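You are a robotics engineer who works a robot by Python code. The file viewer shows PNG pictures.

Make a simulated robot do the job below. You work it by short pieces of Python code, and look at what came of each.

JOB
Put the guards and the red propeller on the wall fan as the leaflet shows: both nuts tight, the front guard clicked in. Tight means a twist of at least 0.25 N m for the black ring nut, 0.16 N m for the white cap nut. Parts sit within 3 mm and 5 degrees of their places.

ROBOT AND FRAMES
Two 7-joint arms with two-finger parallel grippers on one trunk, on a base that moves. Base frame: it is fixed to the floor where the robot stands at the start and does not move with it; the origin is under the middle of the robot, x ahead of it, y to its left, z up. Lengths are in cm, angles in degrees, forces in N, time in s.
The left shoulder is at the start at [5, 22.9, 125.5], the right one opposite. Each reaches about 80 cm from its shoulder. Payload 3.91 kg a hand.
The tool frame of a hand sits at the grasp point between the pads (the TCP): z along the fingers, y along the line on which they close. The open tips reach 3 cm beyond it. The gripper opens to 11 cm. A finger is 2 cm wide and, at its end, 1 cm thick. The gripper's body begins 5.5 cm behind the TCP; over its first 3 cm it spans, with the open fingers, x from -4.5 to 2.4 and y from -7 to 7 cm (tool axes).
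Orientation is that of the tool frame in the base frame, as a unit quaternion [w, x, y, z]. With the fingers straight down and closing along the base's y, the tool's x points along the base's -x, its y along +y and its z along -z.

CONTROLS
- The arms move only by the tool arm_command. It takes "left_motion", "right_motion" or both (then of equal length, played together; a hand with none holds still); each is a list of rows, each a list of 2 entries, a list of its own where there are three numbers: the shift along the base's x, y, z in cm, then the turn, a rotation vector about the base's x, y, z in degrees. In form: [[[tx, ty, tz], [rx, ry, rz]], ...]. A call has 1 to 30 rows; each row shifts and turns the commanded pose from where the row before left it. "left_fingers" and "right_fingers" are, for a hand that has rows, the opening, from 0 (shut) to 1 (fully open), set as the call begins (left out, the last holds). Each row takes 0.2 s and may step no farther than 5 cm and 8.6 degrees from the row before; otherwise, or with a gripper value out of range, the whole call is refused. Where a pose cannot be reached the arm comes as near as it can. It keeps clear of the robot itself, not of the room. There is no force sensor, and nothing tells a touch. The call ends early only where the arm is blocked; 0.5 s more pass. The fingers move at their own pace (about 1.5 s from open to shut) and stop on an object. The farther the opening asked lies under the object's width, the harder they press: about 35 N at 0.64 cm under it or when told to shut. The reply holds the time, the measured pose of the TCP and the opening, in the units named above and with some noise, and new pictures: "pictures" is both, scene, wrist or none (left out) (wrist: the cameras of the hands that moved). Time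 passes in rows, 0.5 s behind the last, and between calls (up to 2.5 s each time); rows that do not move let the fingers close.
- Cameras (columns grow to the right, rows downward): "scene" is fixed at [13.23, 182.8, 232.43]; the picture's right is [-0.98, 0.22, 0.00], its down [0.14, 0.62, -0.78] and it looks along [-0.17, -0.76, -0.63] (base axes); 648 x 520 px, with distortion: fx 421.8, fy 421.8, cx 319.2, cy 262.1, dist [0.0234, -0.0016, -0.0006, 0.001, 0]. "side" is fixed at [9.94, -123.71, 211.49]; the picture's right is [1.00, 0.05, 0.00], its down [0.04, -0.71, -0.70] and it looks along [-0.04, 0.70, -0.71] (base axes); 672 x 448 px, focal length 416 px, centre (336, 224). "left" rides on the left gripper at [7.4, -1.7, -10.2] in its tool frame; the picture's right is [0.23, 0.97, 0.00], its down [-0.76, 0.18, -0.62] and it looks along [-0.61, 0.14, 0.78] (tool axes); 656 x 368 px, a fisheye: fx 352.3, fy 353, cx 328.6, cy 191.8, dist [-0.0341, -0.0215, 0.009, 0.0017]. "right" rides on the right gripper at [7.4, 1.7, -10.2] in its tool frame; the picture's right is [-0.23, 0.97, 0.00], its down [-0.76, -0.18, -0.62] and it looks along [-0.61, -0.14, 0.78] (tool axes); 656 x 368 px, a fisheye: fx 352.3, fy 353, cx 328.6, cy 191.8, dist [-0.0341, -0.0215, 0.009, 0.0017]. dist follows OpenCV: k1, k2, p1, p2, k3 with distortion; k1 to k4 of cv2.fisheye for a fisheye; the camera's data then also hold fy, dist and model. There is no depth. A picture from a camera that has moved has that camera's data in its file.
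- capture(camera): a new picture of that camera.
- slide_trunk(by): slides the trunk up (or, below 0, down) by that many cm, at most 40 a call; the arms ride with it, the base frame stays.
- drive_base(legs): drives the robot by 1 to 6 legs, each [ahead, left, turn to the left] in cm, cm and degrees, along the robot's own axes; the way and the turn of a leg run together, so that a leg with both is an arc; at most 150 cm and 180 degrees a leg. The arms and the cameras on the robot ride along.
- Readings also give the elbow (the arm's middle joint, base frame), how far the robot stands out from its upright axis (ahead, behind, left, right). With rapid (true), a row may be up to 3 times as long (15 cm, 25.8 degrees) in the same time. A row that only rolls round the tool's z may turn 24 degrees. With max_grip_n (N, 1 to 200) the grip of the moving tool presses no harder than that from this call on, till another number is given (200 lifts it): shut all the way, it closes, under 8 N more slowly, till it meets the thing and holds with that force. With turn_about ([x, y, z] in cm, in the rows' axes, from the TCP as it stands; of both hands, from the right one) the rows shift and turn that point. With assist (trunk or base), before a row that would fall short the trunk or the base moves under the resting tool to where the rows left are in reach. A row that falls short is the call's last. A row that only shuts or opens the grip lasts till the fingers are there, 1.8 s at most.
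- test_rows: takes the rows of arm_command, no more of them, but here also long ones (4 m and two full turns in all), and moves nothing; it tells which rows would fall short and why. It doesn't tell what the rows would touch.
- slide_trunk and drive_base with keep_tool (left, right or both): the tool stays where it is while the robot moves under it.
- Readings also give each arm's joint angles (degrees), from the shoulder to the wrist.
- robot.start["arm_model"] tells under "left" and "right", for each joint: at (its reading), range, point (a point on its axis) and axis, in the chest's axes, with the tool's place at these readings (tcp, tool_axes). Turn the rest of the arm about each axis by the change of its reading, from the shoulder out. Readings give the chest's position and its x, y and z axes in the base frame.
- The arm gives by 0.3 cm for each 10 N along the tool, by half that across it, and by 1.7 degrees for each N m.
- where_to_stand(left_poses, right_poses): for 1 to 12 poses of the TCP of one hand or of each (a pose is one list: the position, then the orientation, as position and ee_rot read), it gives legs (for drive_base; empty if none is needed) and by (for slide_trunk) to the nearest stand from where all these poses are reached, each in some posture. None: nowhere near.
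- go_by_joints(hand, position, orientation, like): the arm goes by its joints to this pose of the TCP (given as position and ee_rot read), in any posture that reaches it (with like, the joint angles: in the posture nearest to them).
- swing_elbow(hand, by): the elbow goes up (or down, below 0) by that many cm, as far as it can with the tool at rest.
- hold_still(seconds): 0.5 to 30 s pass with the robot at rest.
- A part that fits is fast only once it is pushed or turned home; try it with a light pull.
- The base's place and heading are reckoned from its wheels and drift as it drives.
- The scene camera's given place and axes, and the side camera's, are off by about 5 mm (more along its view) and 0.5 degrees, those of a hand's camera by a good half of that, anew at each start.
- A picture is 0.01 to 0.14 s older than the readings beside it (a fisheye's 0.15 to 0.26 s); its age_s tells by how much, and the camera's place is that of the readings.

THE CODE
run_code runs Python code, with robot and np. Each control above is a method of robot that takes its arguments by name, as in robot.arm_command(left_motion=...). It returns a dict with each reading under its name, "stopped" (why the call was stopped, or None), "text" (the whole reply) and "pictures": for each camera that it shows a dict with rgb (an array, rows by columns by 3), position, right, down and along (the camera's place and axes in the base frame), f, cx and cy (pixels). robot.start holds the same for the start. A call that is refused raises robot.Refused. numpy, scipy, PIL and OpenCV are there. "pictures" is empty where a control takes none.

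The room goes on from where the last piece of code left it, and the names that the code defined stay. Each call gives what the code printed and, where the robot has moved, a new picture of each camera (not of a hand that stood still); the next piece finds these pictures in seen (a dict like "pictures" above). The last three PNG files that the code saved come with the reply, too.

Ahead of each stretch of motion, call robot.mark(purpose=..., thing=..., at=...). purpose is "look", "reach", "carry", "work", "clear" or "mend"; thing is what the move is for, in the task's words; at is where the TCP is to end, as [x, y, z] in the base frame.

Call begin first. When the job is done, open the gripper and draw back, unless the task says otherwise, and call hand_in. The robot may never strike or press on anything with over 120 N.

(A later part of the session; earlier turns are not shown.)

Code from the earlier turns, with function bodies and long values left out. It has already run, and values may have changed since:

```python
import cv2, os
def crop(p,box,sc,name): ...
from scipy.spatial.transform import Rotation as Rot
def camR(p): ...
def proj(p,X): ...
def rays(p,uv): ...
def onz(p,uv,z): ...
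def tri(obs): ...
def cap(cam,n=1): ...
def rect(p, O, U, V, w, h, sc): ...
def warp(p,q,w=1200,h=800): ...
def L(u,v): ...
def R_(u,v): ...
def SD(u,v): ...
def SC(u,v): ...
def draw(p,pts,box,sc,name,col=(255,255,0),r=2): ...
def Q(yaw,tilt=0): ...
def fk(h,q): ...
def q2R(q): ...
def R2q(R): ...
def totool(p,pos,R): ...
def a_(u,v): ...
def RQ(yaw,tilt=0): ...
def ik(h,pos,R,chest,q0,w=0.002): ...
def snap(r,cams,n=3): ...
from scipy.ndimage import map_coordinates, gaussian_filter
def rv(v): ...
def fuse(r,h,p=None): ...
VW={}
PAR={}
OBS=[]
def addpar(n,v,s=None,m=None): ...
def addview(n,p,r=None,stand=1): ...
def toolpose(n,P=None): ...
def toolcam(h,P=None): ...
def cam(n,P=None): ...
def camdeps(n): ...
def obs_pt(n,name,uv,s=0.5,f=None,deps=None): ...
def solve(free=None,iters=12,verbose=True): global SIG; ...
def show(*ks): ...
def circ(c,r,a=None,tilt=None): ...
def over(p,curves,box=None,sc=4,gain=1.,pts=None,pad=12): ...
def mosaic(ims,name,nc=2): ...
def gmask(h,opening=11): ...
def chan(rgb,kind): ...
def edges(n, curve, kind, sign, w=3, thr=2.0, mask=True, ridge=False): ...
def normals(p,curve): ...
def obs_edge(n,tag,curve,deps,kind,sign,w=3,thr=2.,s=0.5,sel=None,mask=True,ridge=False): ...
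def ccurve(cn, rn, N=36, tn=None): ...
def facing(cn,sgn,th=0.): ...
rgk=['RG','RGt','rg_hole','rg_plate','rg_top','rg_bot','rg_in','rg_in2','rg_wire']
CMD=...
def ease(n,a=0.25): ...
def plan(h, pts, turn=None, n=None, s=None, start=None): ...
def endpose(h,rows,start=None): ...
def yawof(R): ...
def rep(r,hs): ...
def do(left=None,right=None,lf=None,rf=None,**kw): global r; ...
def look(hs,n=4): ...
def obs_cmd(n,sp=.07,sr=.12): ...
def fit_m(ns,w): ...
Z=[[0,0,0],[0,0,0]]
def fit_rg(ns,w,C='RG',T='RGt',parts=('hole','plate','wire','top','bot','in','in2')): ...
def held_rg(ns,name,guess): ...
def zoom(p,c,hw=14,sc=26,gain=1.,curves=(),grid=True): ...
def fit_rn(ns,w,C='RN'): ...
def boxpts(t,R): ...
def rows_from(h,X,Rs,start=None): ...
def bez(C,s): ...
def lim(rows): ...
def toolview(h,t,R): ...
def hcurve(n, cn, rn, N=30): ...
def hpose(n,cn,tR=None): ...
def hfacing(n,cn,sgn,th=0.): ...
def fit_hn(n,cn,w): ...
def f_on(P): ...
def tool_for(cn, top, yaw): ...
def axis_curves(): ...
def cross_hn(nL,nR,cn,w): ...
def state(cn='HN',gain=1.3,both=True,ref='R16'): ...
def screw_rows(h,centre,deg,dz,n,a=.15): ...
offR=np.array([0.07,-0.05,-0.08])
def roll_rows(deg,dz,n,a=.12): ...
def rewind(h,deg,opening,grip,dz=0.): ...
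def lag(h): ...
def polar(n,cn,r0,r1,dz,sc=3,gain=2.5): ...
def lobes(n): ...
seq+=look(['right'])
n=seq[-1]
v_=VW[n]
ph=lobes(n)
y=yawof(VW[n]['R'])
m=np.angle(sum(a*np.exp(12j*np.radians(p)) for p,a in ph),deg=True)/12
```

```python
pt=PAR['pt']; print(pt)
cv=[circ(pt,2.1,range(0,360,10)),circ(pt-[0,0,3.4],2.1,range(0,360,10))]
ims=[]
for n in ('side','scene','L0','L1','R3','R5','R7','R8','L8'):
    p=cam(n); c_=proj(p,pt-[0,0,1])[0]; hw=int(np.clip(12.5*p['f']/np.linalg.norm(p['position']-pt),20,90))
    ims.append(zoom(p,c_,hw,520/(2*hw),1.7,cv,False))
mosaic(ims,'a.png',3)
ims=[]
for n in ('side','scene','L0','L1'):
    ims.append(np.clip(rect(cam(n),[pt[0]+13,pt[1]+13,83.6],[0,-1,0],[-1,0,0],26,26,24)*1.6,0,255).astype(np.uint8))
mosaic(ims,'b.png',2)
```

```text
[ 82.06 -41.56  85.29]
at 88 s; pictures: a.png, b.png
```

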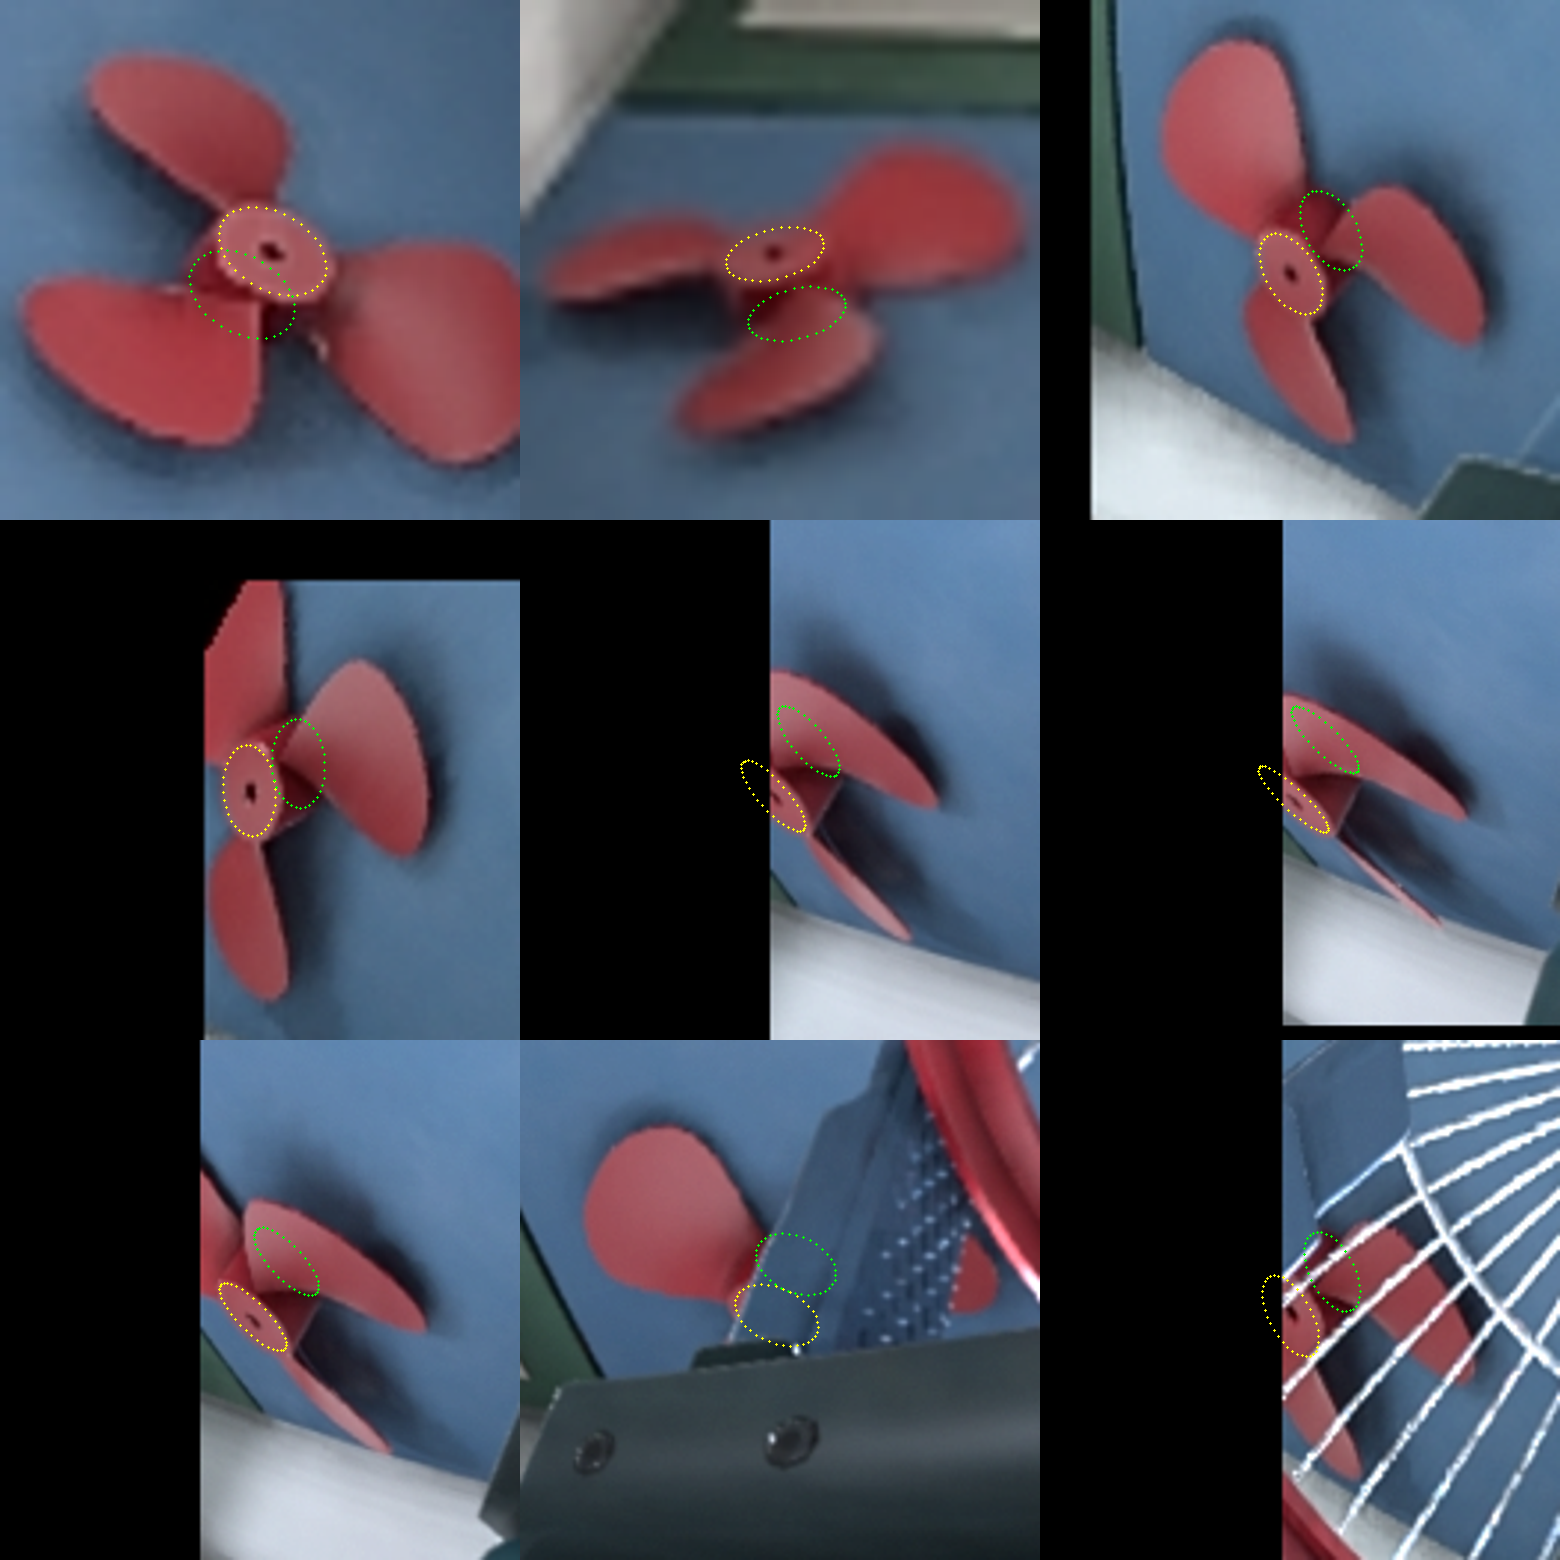

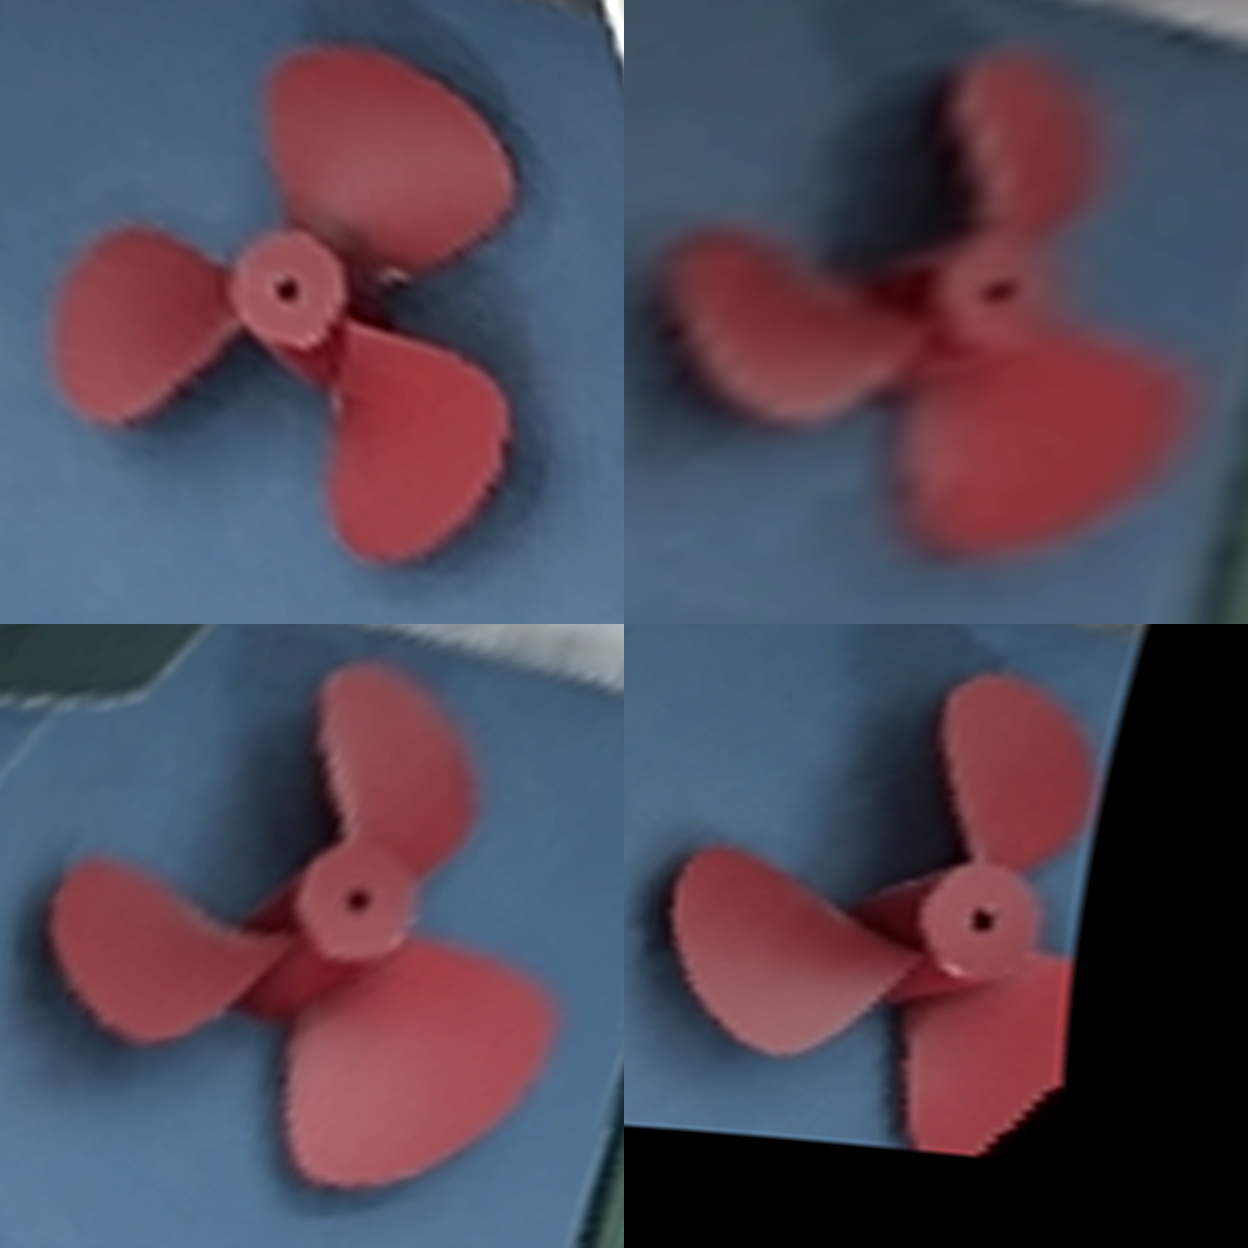

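```python
TL,TR,BL,BR=PAR['TL'],PAR['TR'],PAR['BL'],PAR['BR']
U=(BR-BL)/np.linalg.norm(BR-BL); V=(BR-TR)/np.linalg.norm(BR-TR)
ims=[np.clip(rect(cam(n),BR-U*11.5-V*13,U,V,11.5,13,42)*g,0,255).astype(np.uint8) for n,g in (('L2',2),('L1',2),('R1',1.7),('R15',1.8),('R22',2.2),('R16',2))]
mosaic(ims,'a.png',3)
# blade outline: periodic curve r,az,z fitted to silhouettes
from scipy.ndimage import distance_transform_edt
def sdf(n):
    m=chan(VW[n]['rgb'],'red')>12; m=cv2.resize(chan(VW[n]['rgb'],'red').astype(np.float32),None,fx=3,fy=3,interpolation=cv2.INTER_CUBIC)>10
    return (distance_transform_edt(~m)-distance_transform_edt(m))/3
vs=['side','scene','L0','L1','R3','R5','R7','R1','R2','R8','R9','R12']; SD_={n:sdf(n) for n in vs}; CM={n:cam(n) for n in vs}
# space carving on a polar grid with 3-fold symmetry
rr=np.array([2.5,3,3.5,4,5,6,8,10]); az=np.arange(40,160,1.); zz=np.arange(81.5,86.2,.05)
ims=[]; OCC={}
for r_ in rr:
    A,Zz=np.meshgrid(az,zz[::-1]); worst=np.full(A.shape,-9.)
    for k in range(3):
        a=np.radians(A+120*k); X=np.stack([pt[0]+r_*np.cos(a),pt[1]+r_*np.sin(a),Zz],-1).reshape(-1,3)
        for n in vs:
            uv=proj(CM[n],X); H,W=VW[n]['rgb'].shape[:2]; ok=(uv[:,0]>1)&(uv[:,0]<W-2)&(uv[:,1]>1)&(uv[:,1]<H-2)
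            if n[0] in 'LR':
                m=gmask(VW[n]['cam'],VW[n]['r'][VW[n]['cam']+'_opening']); ok&=m[np.clip(uv[:,1].astype(int),0,H-1),np.clip(uv[:,0].astype(int),0,W-1)]==0
            d=map_coordinates(SD_[n],[uv[:,1]*3+1,uv[:,0]*3+1],order=1)*np.linalg.norm(CM[n]['position']-pt)/CM[n]['f']
            worst=np.maximum(worst,np.where(ok,d,-9).reshape(A.shape))
    OCC[r_]=worst
    im=cv2.resize(np.clip(255-worst*600,0,255).astype(np.uint8),None,fx=3,fy=3,interpolation=cv2.INTER_NEAREST); im=np.dstack([im]*3).copy()
    for a in range(40,160,20): cv2.putText(im,str(a),((a-40)*3,12),0,.4,(255,255,0),1); cv2.line(im,((a-40)*3,0),((a-40)*3,300),(90,90,0),1)
    for z in (82,83,84,85): y=int((86.15-z)/.05*3); cv2.line(im,(0,y),(360,y),(0,120,120),1); cv2.putText(im,str(z),(0,y),0,.4,(0,255,255),1)
    cv2.putText(im,'r=%g'%r_,(280,275),0,.6,(255,0,0),2); ims.append(im)
mosaic(ims,'b.png',4)
```

```text
at 88 s; pictures: a.png, b.png
```

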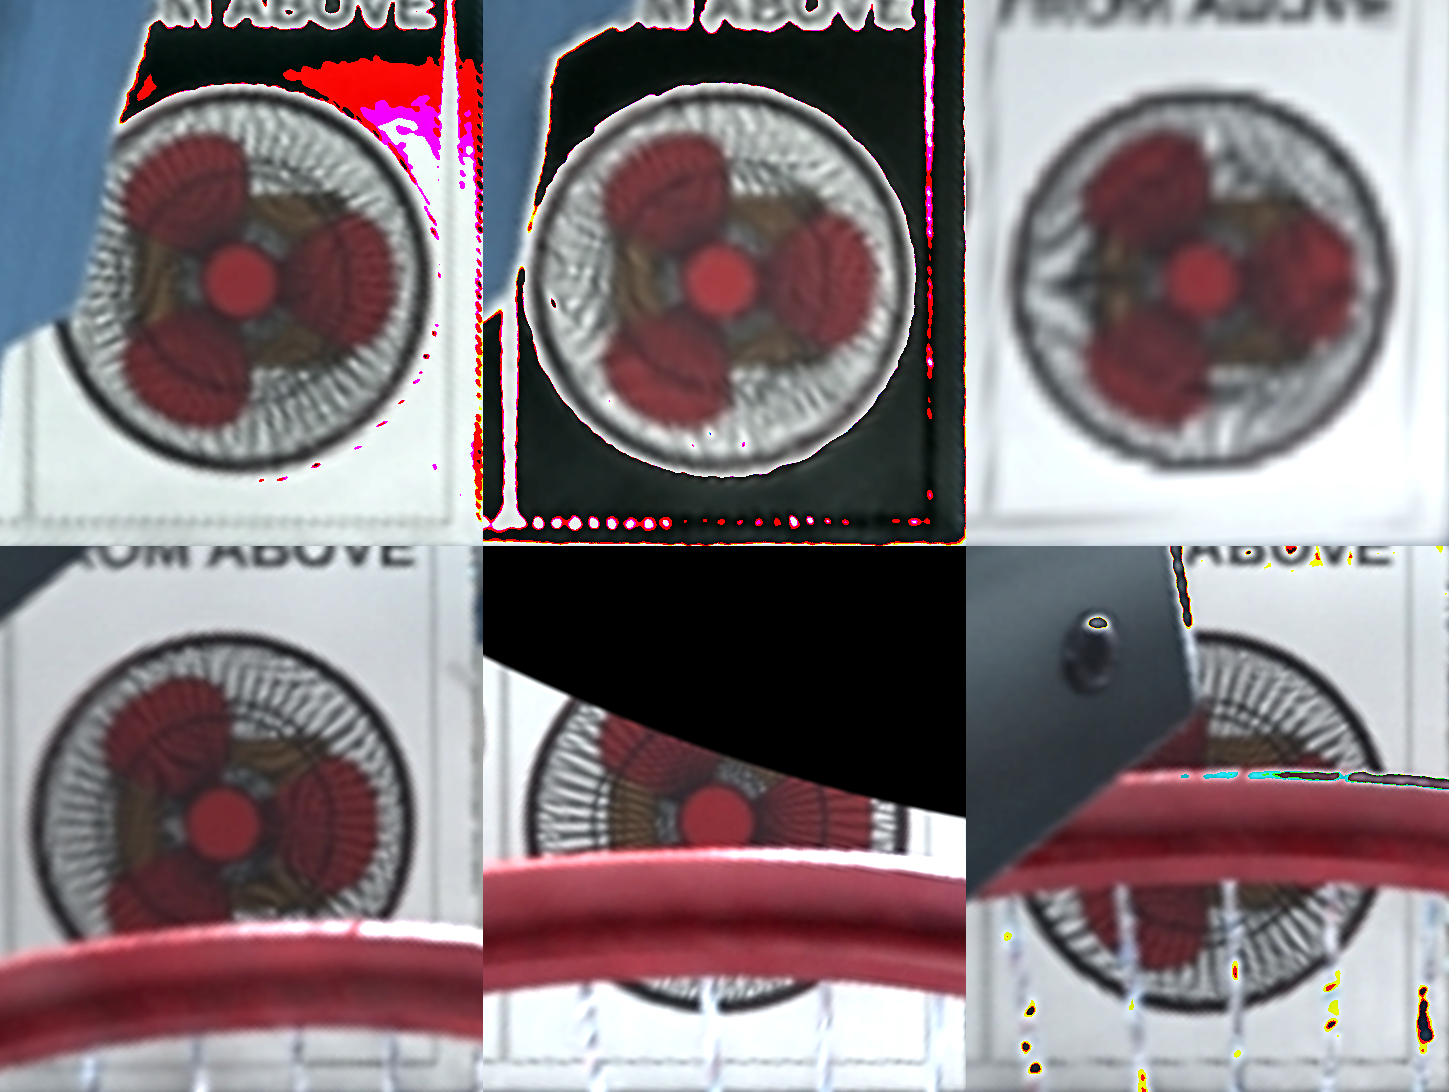

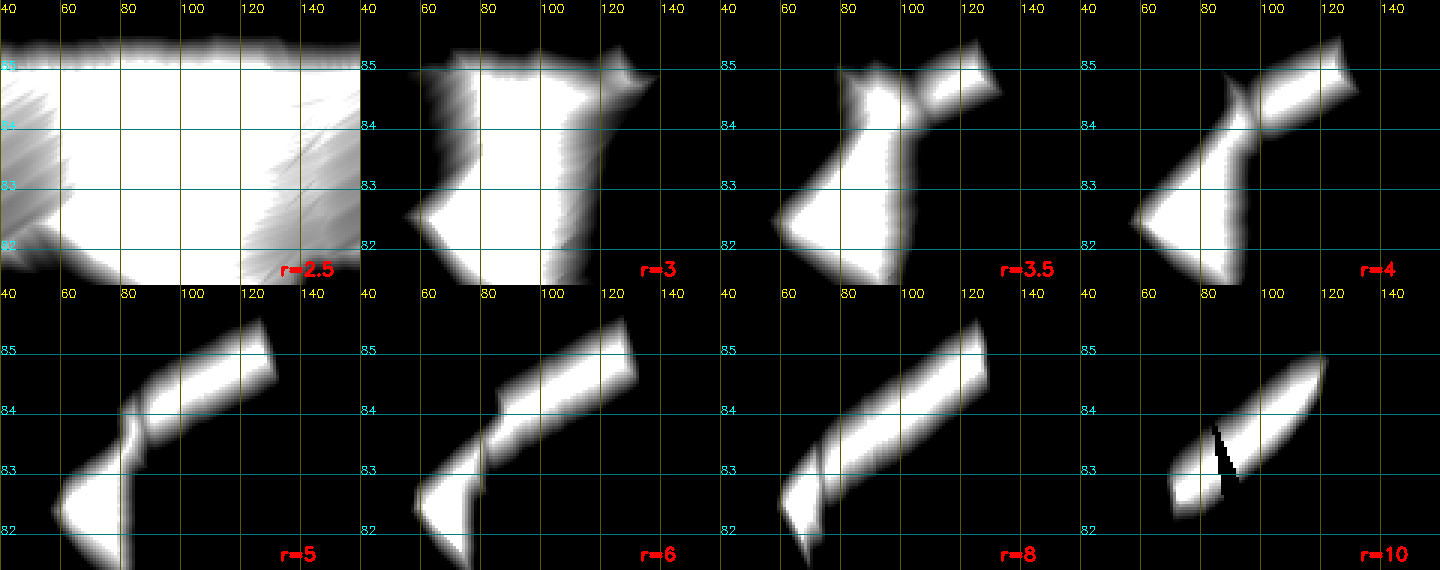

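```python
robot.mark(purpose='clear',thing='black ring nut',at=[60.8,-6.2,102.5])
p=CMD['right'][0]
Rr=[[[0,0,0],[0,0,1.7]],Z]+plan('right',[p+[0,0,8]],None,5)
do(None,Rr,None,6.0,max_grip_n=200); nR,nL=look(['right','left']); obs_cmd(nR)
addpar('RGA',PAR['RG9']); addpar('RGAt',[0,0],1.)
for w in (4,2): fit_rg([nR,nL],w,'RGA','RGAt',('plate','wire','top','in')); solve(['RGA','RGAt'],verbose=False)
show('RGA','RGAt'); print(PAR['RG9'])
cv=[ccurve('RGA',k,120,'RGAt')(PAR,0) for k in rgk[3:]]+axis_curves()+[circ(PAR['RGA']*[0,0,1]+[PAR['tip'][0],PAR['tip'][1],0],2.57)]
mosaic([zoom(nR,[333,90],85,4.5,1.2,cv),zoom(nL,[72,100],48,8,1.2,cv)],'b.png',2)
```

```text
right pos [60.84, -6.35, 102.5] cmd [ 60.79  -6.23 102.68] d [ 0.05 -0.12 -0.18] drot [-0.04 -0.25 -0.09] yaw -146.4 open 6.01 q [90.4, 36.4, -77.2, 123.5, -82.7, 100.7, 54.5] elbow [57.57, -35.87, 115.91]
t 90.0 stopped None chest [26.4, 4.12, 115.04]
["right joints allow a turn about the tool's z of: [120.0, -220.0]"]
views ['R31', 'L31']
RGA [60.94 -6.39 91.18] +- [0.01 0.01 0.01]
RGAt [-0.65  0.41] +- [0.12 0.17]
[60.92 -6.31 91.14]
at 90 s; pictures: scene, right, side, b.png
```

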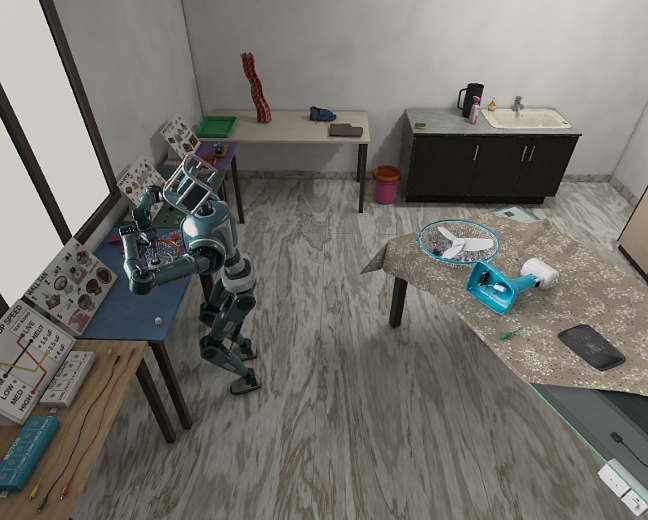

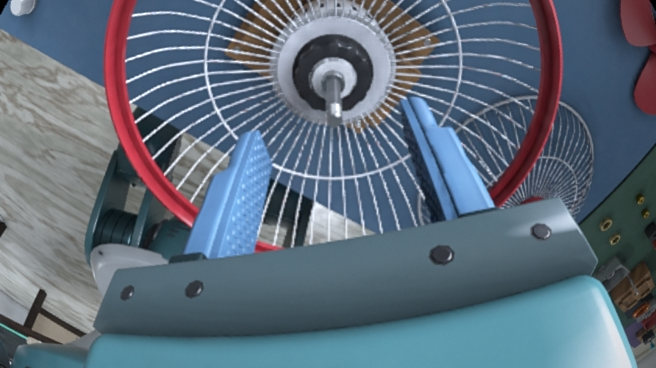

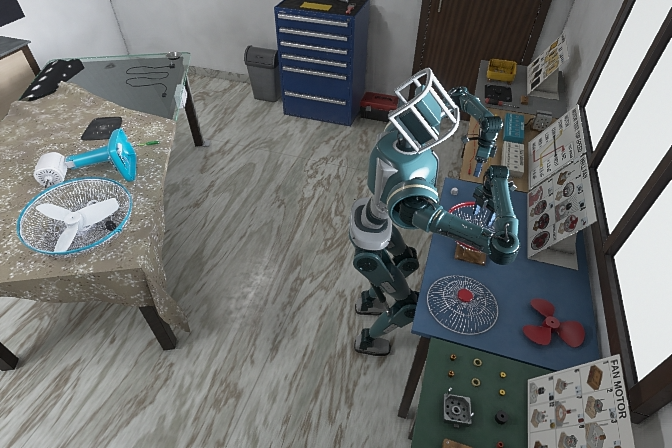

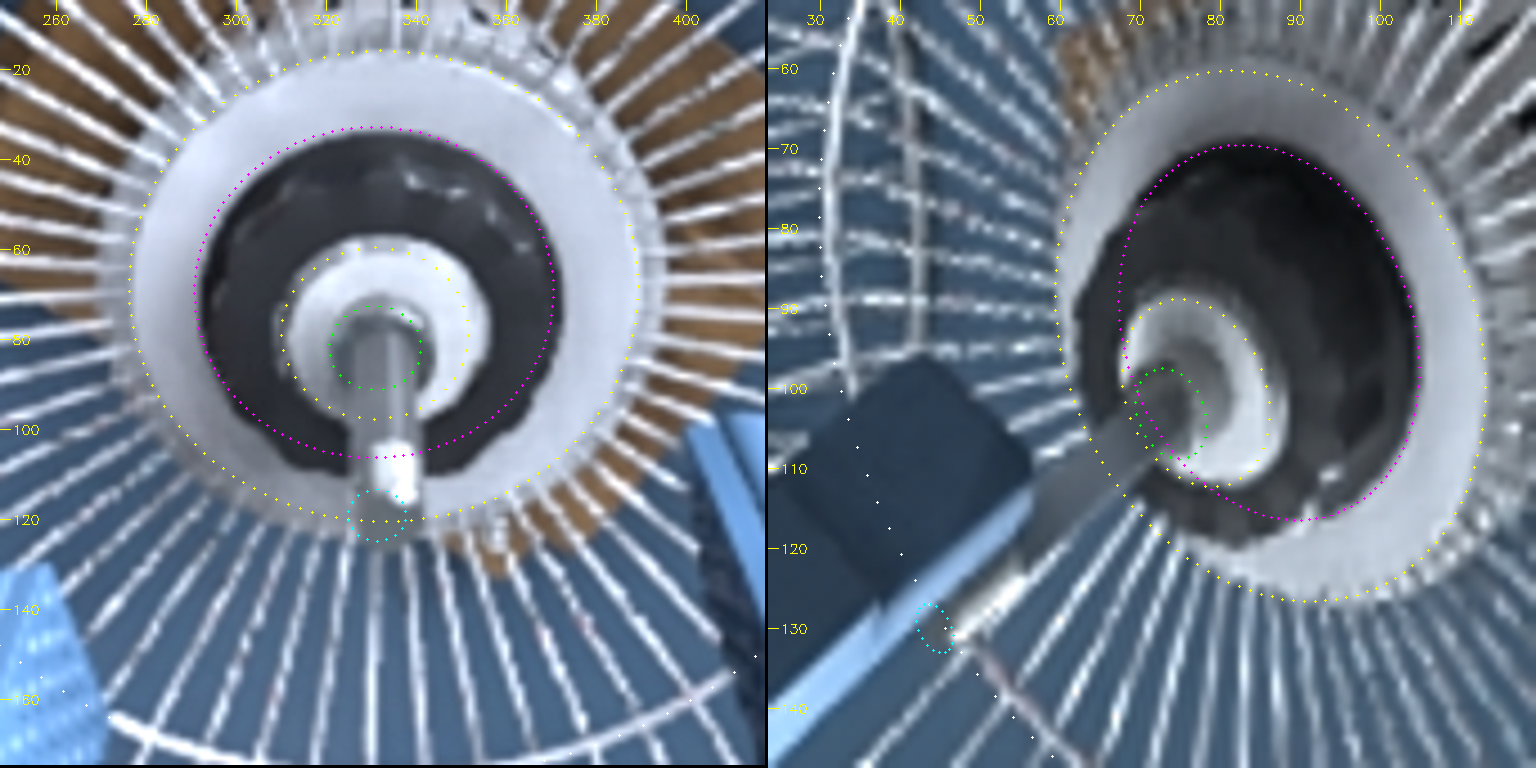

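```python
addpar('NUT',[PAR['tip'][0],PAR['tip'][1],PAR['RG9'][2]+1.46])
OBS.append(dict(tag=('axis','NUT'),deps=['NUT','tip'],fun=lambda P:(P['NUT'][:2]-P['tip'][:2])/.02,s=.02,c=100))
def fit_nut(ns,w):
    for n in ns:
        obs_edge(n,'n_bot',ccurve('NUT','rn_bot',36),['NUT','rn_bot'],'lum',1,w,sel=facing('NUT',1,.1),s=.4,thr=8)
        obs_edge(n,'n_hole',ccurve('NUT','rn_hole',30),['NUT','rn_hole'],'lum',-1,w,sel=facing('NUT',1,.15),s=.5,thr=6)
for w in (4,2):
    fit_rg([nR,nL],w,'RGA','RGAt',('plate','wire','top','in')); fit_nut([nR,nL],w); solve(verbose=(w==2))
show('tip','NUT','RGA','RGAt','RG9','v_'+nR,'v_'+nL,'pt','he_right')
YP=-129.; Rp=RQ(YP); pt=PAR['pt']
GP=np.array([pt[0],pt[1],87.3])-Rp[:,0]*0.55-offR; PRE=GP+[0,0,5.5]
p=CMD['right'][0]
Rr=plan('right',[p+[6,-12,2],PRE+[0,2,12],PRE],Rp,14); print(lim(Rr)); path=p+np.cumsum([x[0] for x in Rr],0); print(np.c_[path,np.hypot(path[:,0]-60.9,path[:,1]+6.3)])
t=robot.test_rows(right_motion=Rr)['text']; print(t)
if t.startswith('every'):
    robot.mark(purpose='reach',thing='red propeller',at=GP.round(1).tolist())
    do(None,Rr,None,5.8); nR,=look(['right']); obs_cmd(nR)
    pt=PAR['pt']; cv=[circ(pt,2.15,range(0,360,6)),circ(pt,.45,range(0,360,20)),circ(pt-[0,0,3.5],2.15,range(0,360,10))]
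    mosaic([over(nR,cv,(100,0,560,300),3.3,1.4)],'a.png',1)
```

```text
big ('R1', 'gd') 1.15
  big ('L8', 'tip') 1.27
  big ('R16', 'tip') 1.49
  big ('R21', 'h_hole') 1.01
tip [60.87 -6.28 98.21] +- [0.02 0.02 0.1 ]
NUT [60.87 -6.29 92.71] +- [0.02 0.02 0.11]
RGA [60.93 -6.34 91.19] +- [0.03 0.03 0.11]
RGAt [-0.05  0.03] +- [0.13 0.15]
RG9 [60.93 -6.31 91.12] +- [0.02 0.02 0.1 ]
v_R31 [-0.01  0.09 -0.01  0.03  0.04  0.04] +- [0.03 0.03 0.04 0.06 0.06 0.06]
v_L31 [ 0.05 -0.03  0.06 -0.05 -0.01  0.03] +- [0.04 0.04 0.05 0.06 0.07 0.07]
pt [ 82.07 -41.56  85.27] +- [0.11 0.14 0.17]
he_right [-0.11 -0.02 -0.16  0.28 -0.17  0.42] +- [0.02 0.02 0.1  0.03 0.04 0.05]
(np.float64(4.22), np.float64(1.6))
[[ 61.18  -7.   102.8    0.75]
 [ 62.1   -8.74 103.05   2.72]
 [ 63.59 -11.45 103.36   5.81]
 [ 65.7  -15.1  103.62  10.02]
 [ 67.86 -18.72 103.71  14.24]
 [ 70.06 -22.32 103.62  18.46]
 [ 72.27 -25.91 103.31  22.67]
 [ 74.48 -29.46 102.72  26.85]
 [ 76.65 -32.95 101.77  30.96]
 [ 78.71 -36.32 100.29  34.9 ]
 [ 80.48 -39.36  97.99  38.43]
 [ 81.37 -41.08  95.57  40.35]
 [ 81.62 -41.76  93.73  41.07]
 [ 81.65 -41.94  92.88  41.24]]
every row is in reach
right pos [81.43, -41.89, 92.66] cmd [ 81.65 -41.94  92.88] d [-0.22  0.05 -0.22] drot [-0.05 -0.15 -0.18] yaw -129.2 open 5.79 q [79.4, 53.5, -77.8, 58.9, -97.3, 89.7, -45.9] elbow [51.4, -42.51, 111.8]
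t 93.1 stopped None chest [26.34, 4.06, 115.21]
["right joints allow a turn about the tool's z of: [220.0, -120.0]"]
views ['R32']
at 93 s; pictures: scene, right, side, a.png
```

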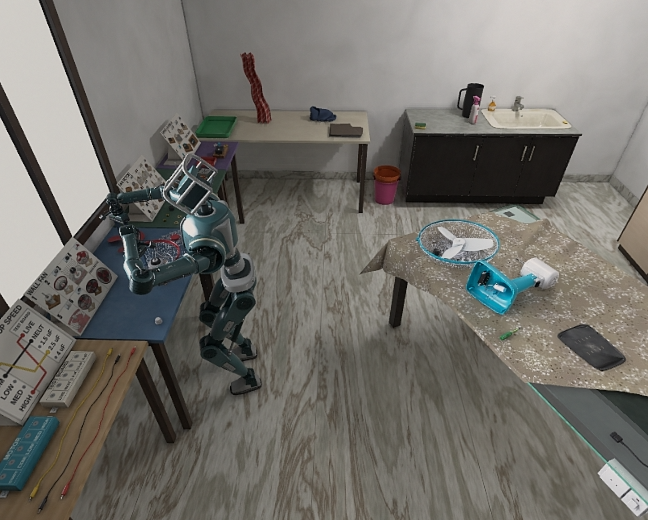

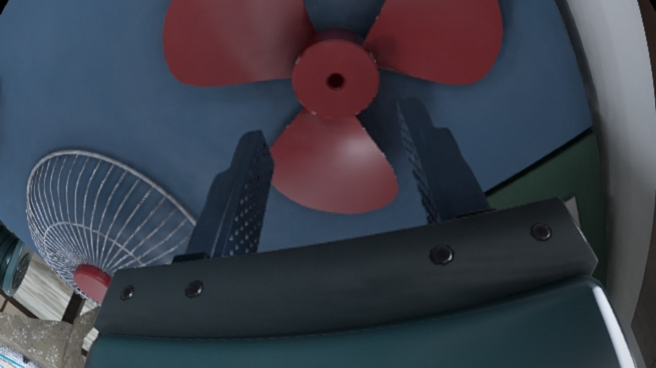

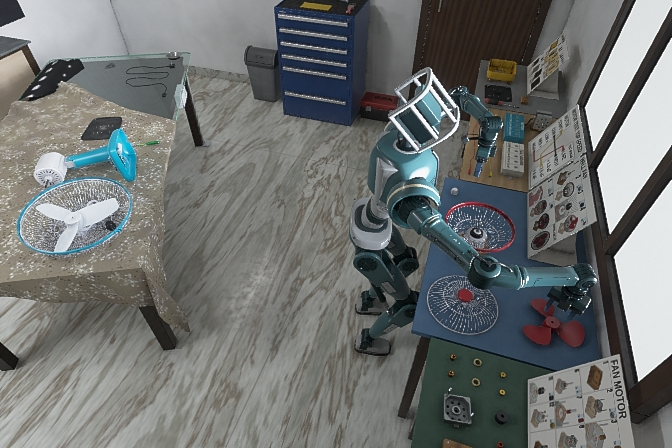

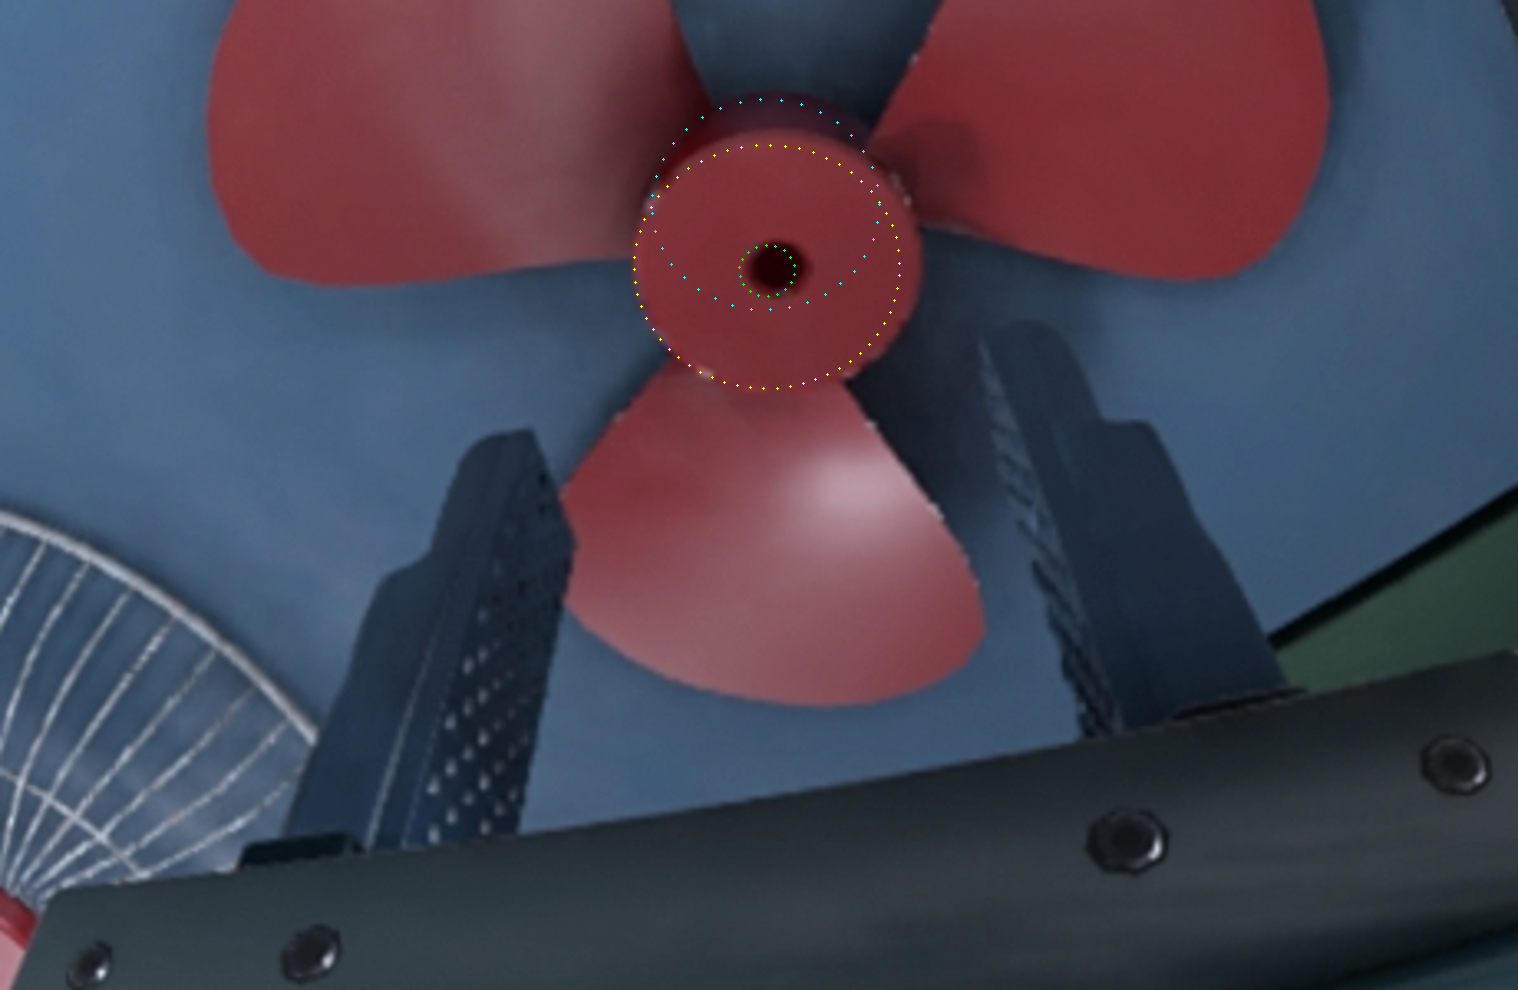

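```python
addpar('p_top',[2.3,0],[1,.001]); addpar('p_hole',[.53,0],[1,.001]); addpar('p_bot',[2.3,-3.55],[1,.5])
OBS.append(dict(tag=('p','same r'),deps=['p_top','p_bot'],fun=lambda P:(P['p_top'][:1]-P['p_bot'][:1])/.02,s=.02,c=100))
def azsel(cn,rngs):
    def sel(p,X):
        a=np.degrees(np.arctan2(X[:,1]-PAR[cn][1],X[:,0]-PAR[cn][0])); return np.any([((a-lo)%360)<(hi-lo) for lo,hi in rngs],0)
    return sel
obs_pt('R32','pt',[335.2,80.5],.4); solve(['pt'],verbose=False)
for w in (3,2):
    obs_edge('R32','p_top',ccurve('pt','p_top',72),['pt','p_top'],'R',-1,w,sel=azsel('pt',[(15,80),(135,180),(255,305)]),s=.4,thr=4)
    obs_edge('R32','p_hole',ccurve('pt','p_hole',16),['pt','p_hole'],'R',1,w,s=.5)
    obs_edge('R32','p_bot',ccurve('pt','p_bot',72),['pt','p_bot'],'B',1,w,sel=azsel('pt',[(10,60)]),s=.5,thr=2)
    for n in ('L0','L1','R7'):
        obs_edge(n,'p_hole',ccurve('pt','p_hole',8),['pt','p_hole'],'R',1,2,s=.8)
    solve(verbose=(w==2))
show('pt','p_top','p_hole','p_bot','v_R32'); pt=PAR['pt']; print(toolpose('R32')[0]-CMD['right'][0], 'table',PAR['RN'][2]-1.46)
def blade(az0,rs=np.arange(2.4,8.1,.4),z0=None):
    out=[]
    for k in range(3):
        for da,z in ((-32.5,pt[2]-2.87),(32.5,pt[2]-.27)):
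            a=np.radians(az0+da+120*k); out.append(np.stack([pt[0]+rs*np.cos(a),pt[1]+rs*np.sin(a),z+0*rs],1))
    return out
cv=[ccurve('pt',k,60)(PAR,0) for k in ('p_top','p_hole','p_bot')]+[np.vstack(blade(93.5))]
mosaic([over('R32',cv,(200,0,480,200),5,1.5)],'a.png',1)
mosaic([zoom(n,proj(cam(n),pt-[0,0,1])[0],hw,560/(2*hw),1.7,cv,False) for n,hw in (('side',30),('L0',45),('L1',55),('R7',60))],'b.png',2)
```

```text
big ('R1', 'gd') 1.12
  big ('L8', 'tip') 1.26
  big ('R16', 'tip') 1.5
  big ('R21', 'h_hole') 1.01
pt [ 82.2  -41.67  85.18] +- [0.04 0.05 0.12]
p_top [2.35 0.  ] +- [0.01 0.  ]
p_hole [ 0.43 -0.  ] +- [0.01 0.  ]
p_bot [ 2.35 -3.13] +- [0.02 0.12]
v_R32 [0.02 0.01 0.05 0.01 0.04 0.05] +- [0.05 0.04 0.05 0.06 0.06 0.06]
[-0.18 -0.02 -0.16] table 81.7842148155895
at 93 s; pictures: a.png, b.png
```

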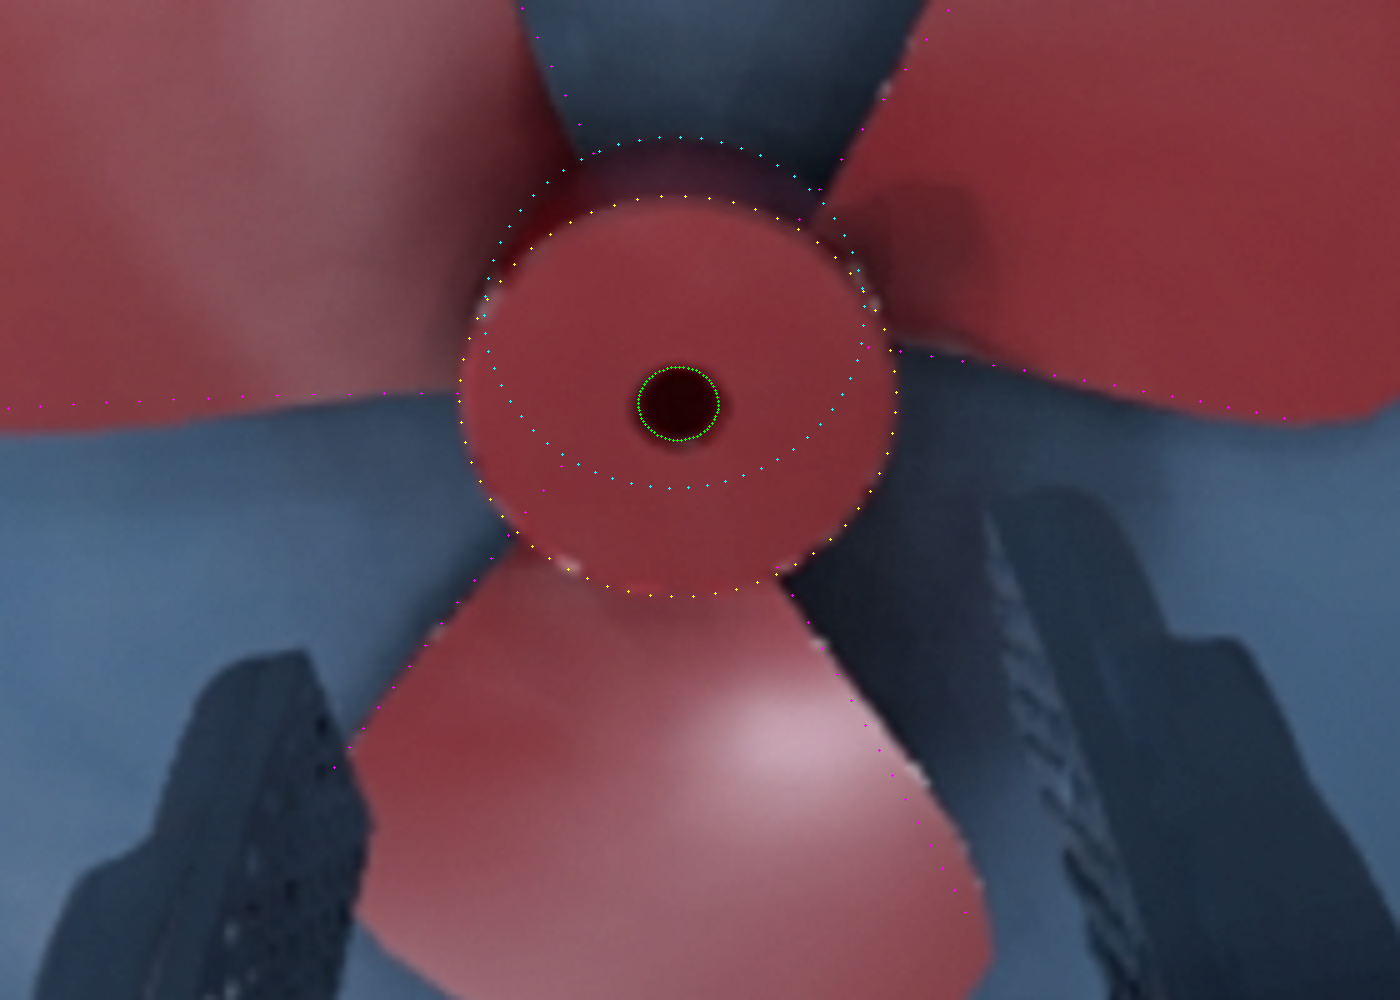

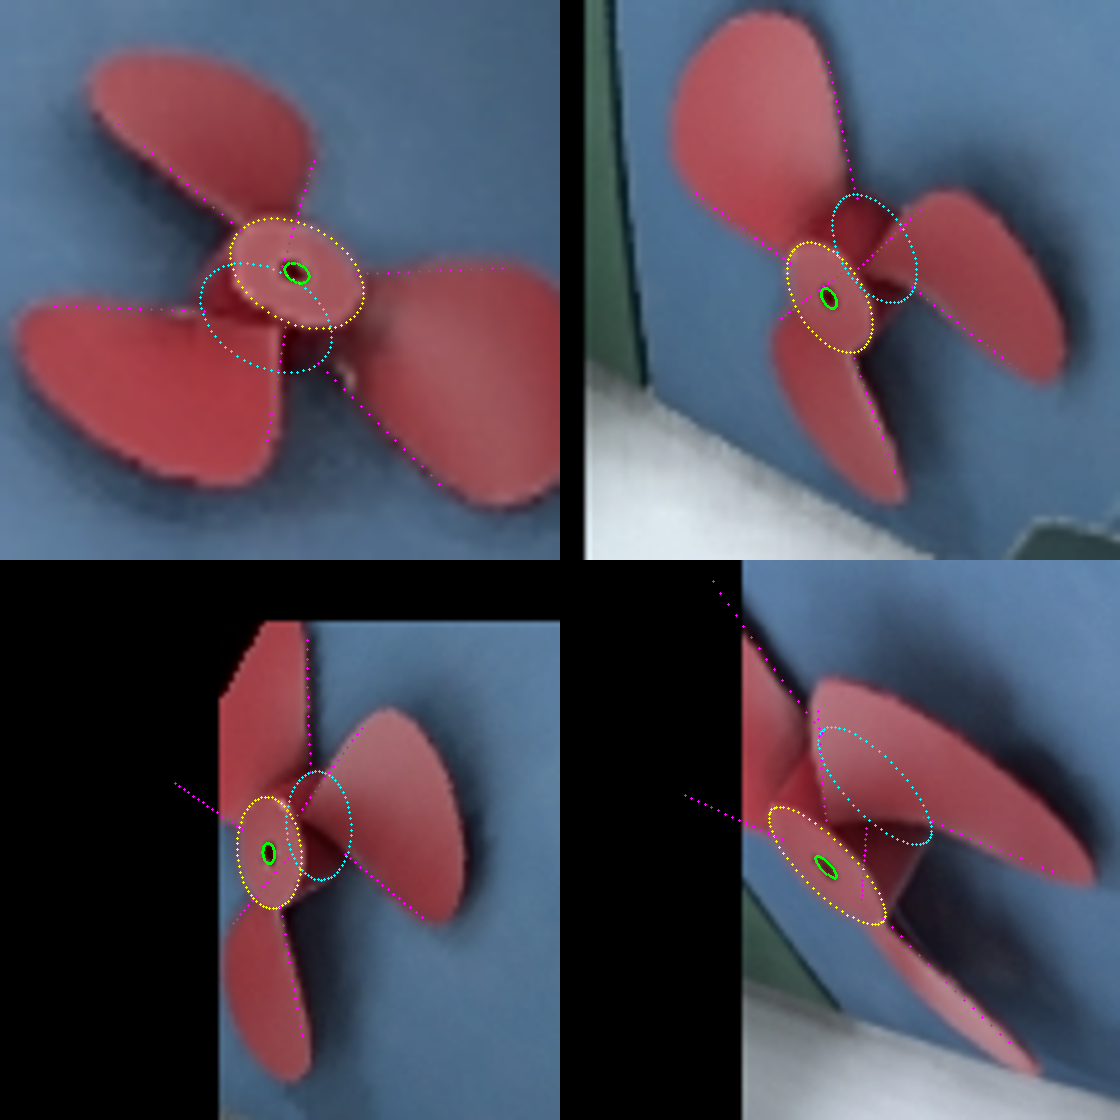

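```python
GP=np.array([pt[0],pt[1],87.15])-Rp[:,0]*0.5-np.array([-0.14,-0.02,-0.14])
p=CMD['right'][0]
do(None,plan('right',[GP+[0,0,3],GP],None,6))
nA,=look(['right']); obs_cmd(nA)
cv=[ccurve('pt',k,60)(PAR,0) for k in ('p_top','p_hole','p_bot')]+[np.vstack(blade(93.5))]
mosaic([over(nA,cv,(140,0,540,260),3.6,1.5)],'a.png',1)
```

```text
right pos [82.02, -42.21, 87.13] cmd [ 82.03 -42.04  87.29] d [-0.01 -0.17 -0.16] drot [-0.05 -0.15 -0.18] yaw -129.2 open 5.79 q [74.2, 50.6, -78.5, 53.6, -97.6, 83.3, -48.1] elbow [51.78, -41.4, 109.46]
t 94.7 stopped None chest [26.33, 4.05, 115.21]
["right joints allow a turn about the tool's z of: [220.0, -120.0]"]
views ['R33']
at 95 s; pictures: scene, right, side, a.png
```

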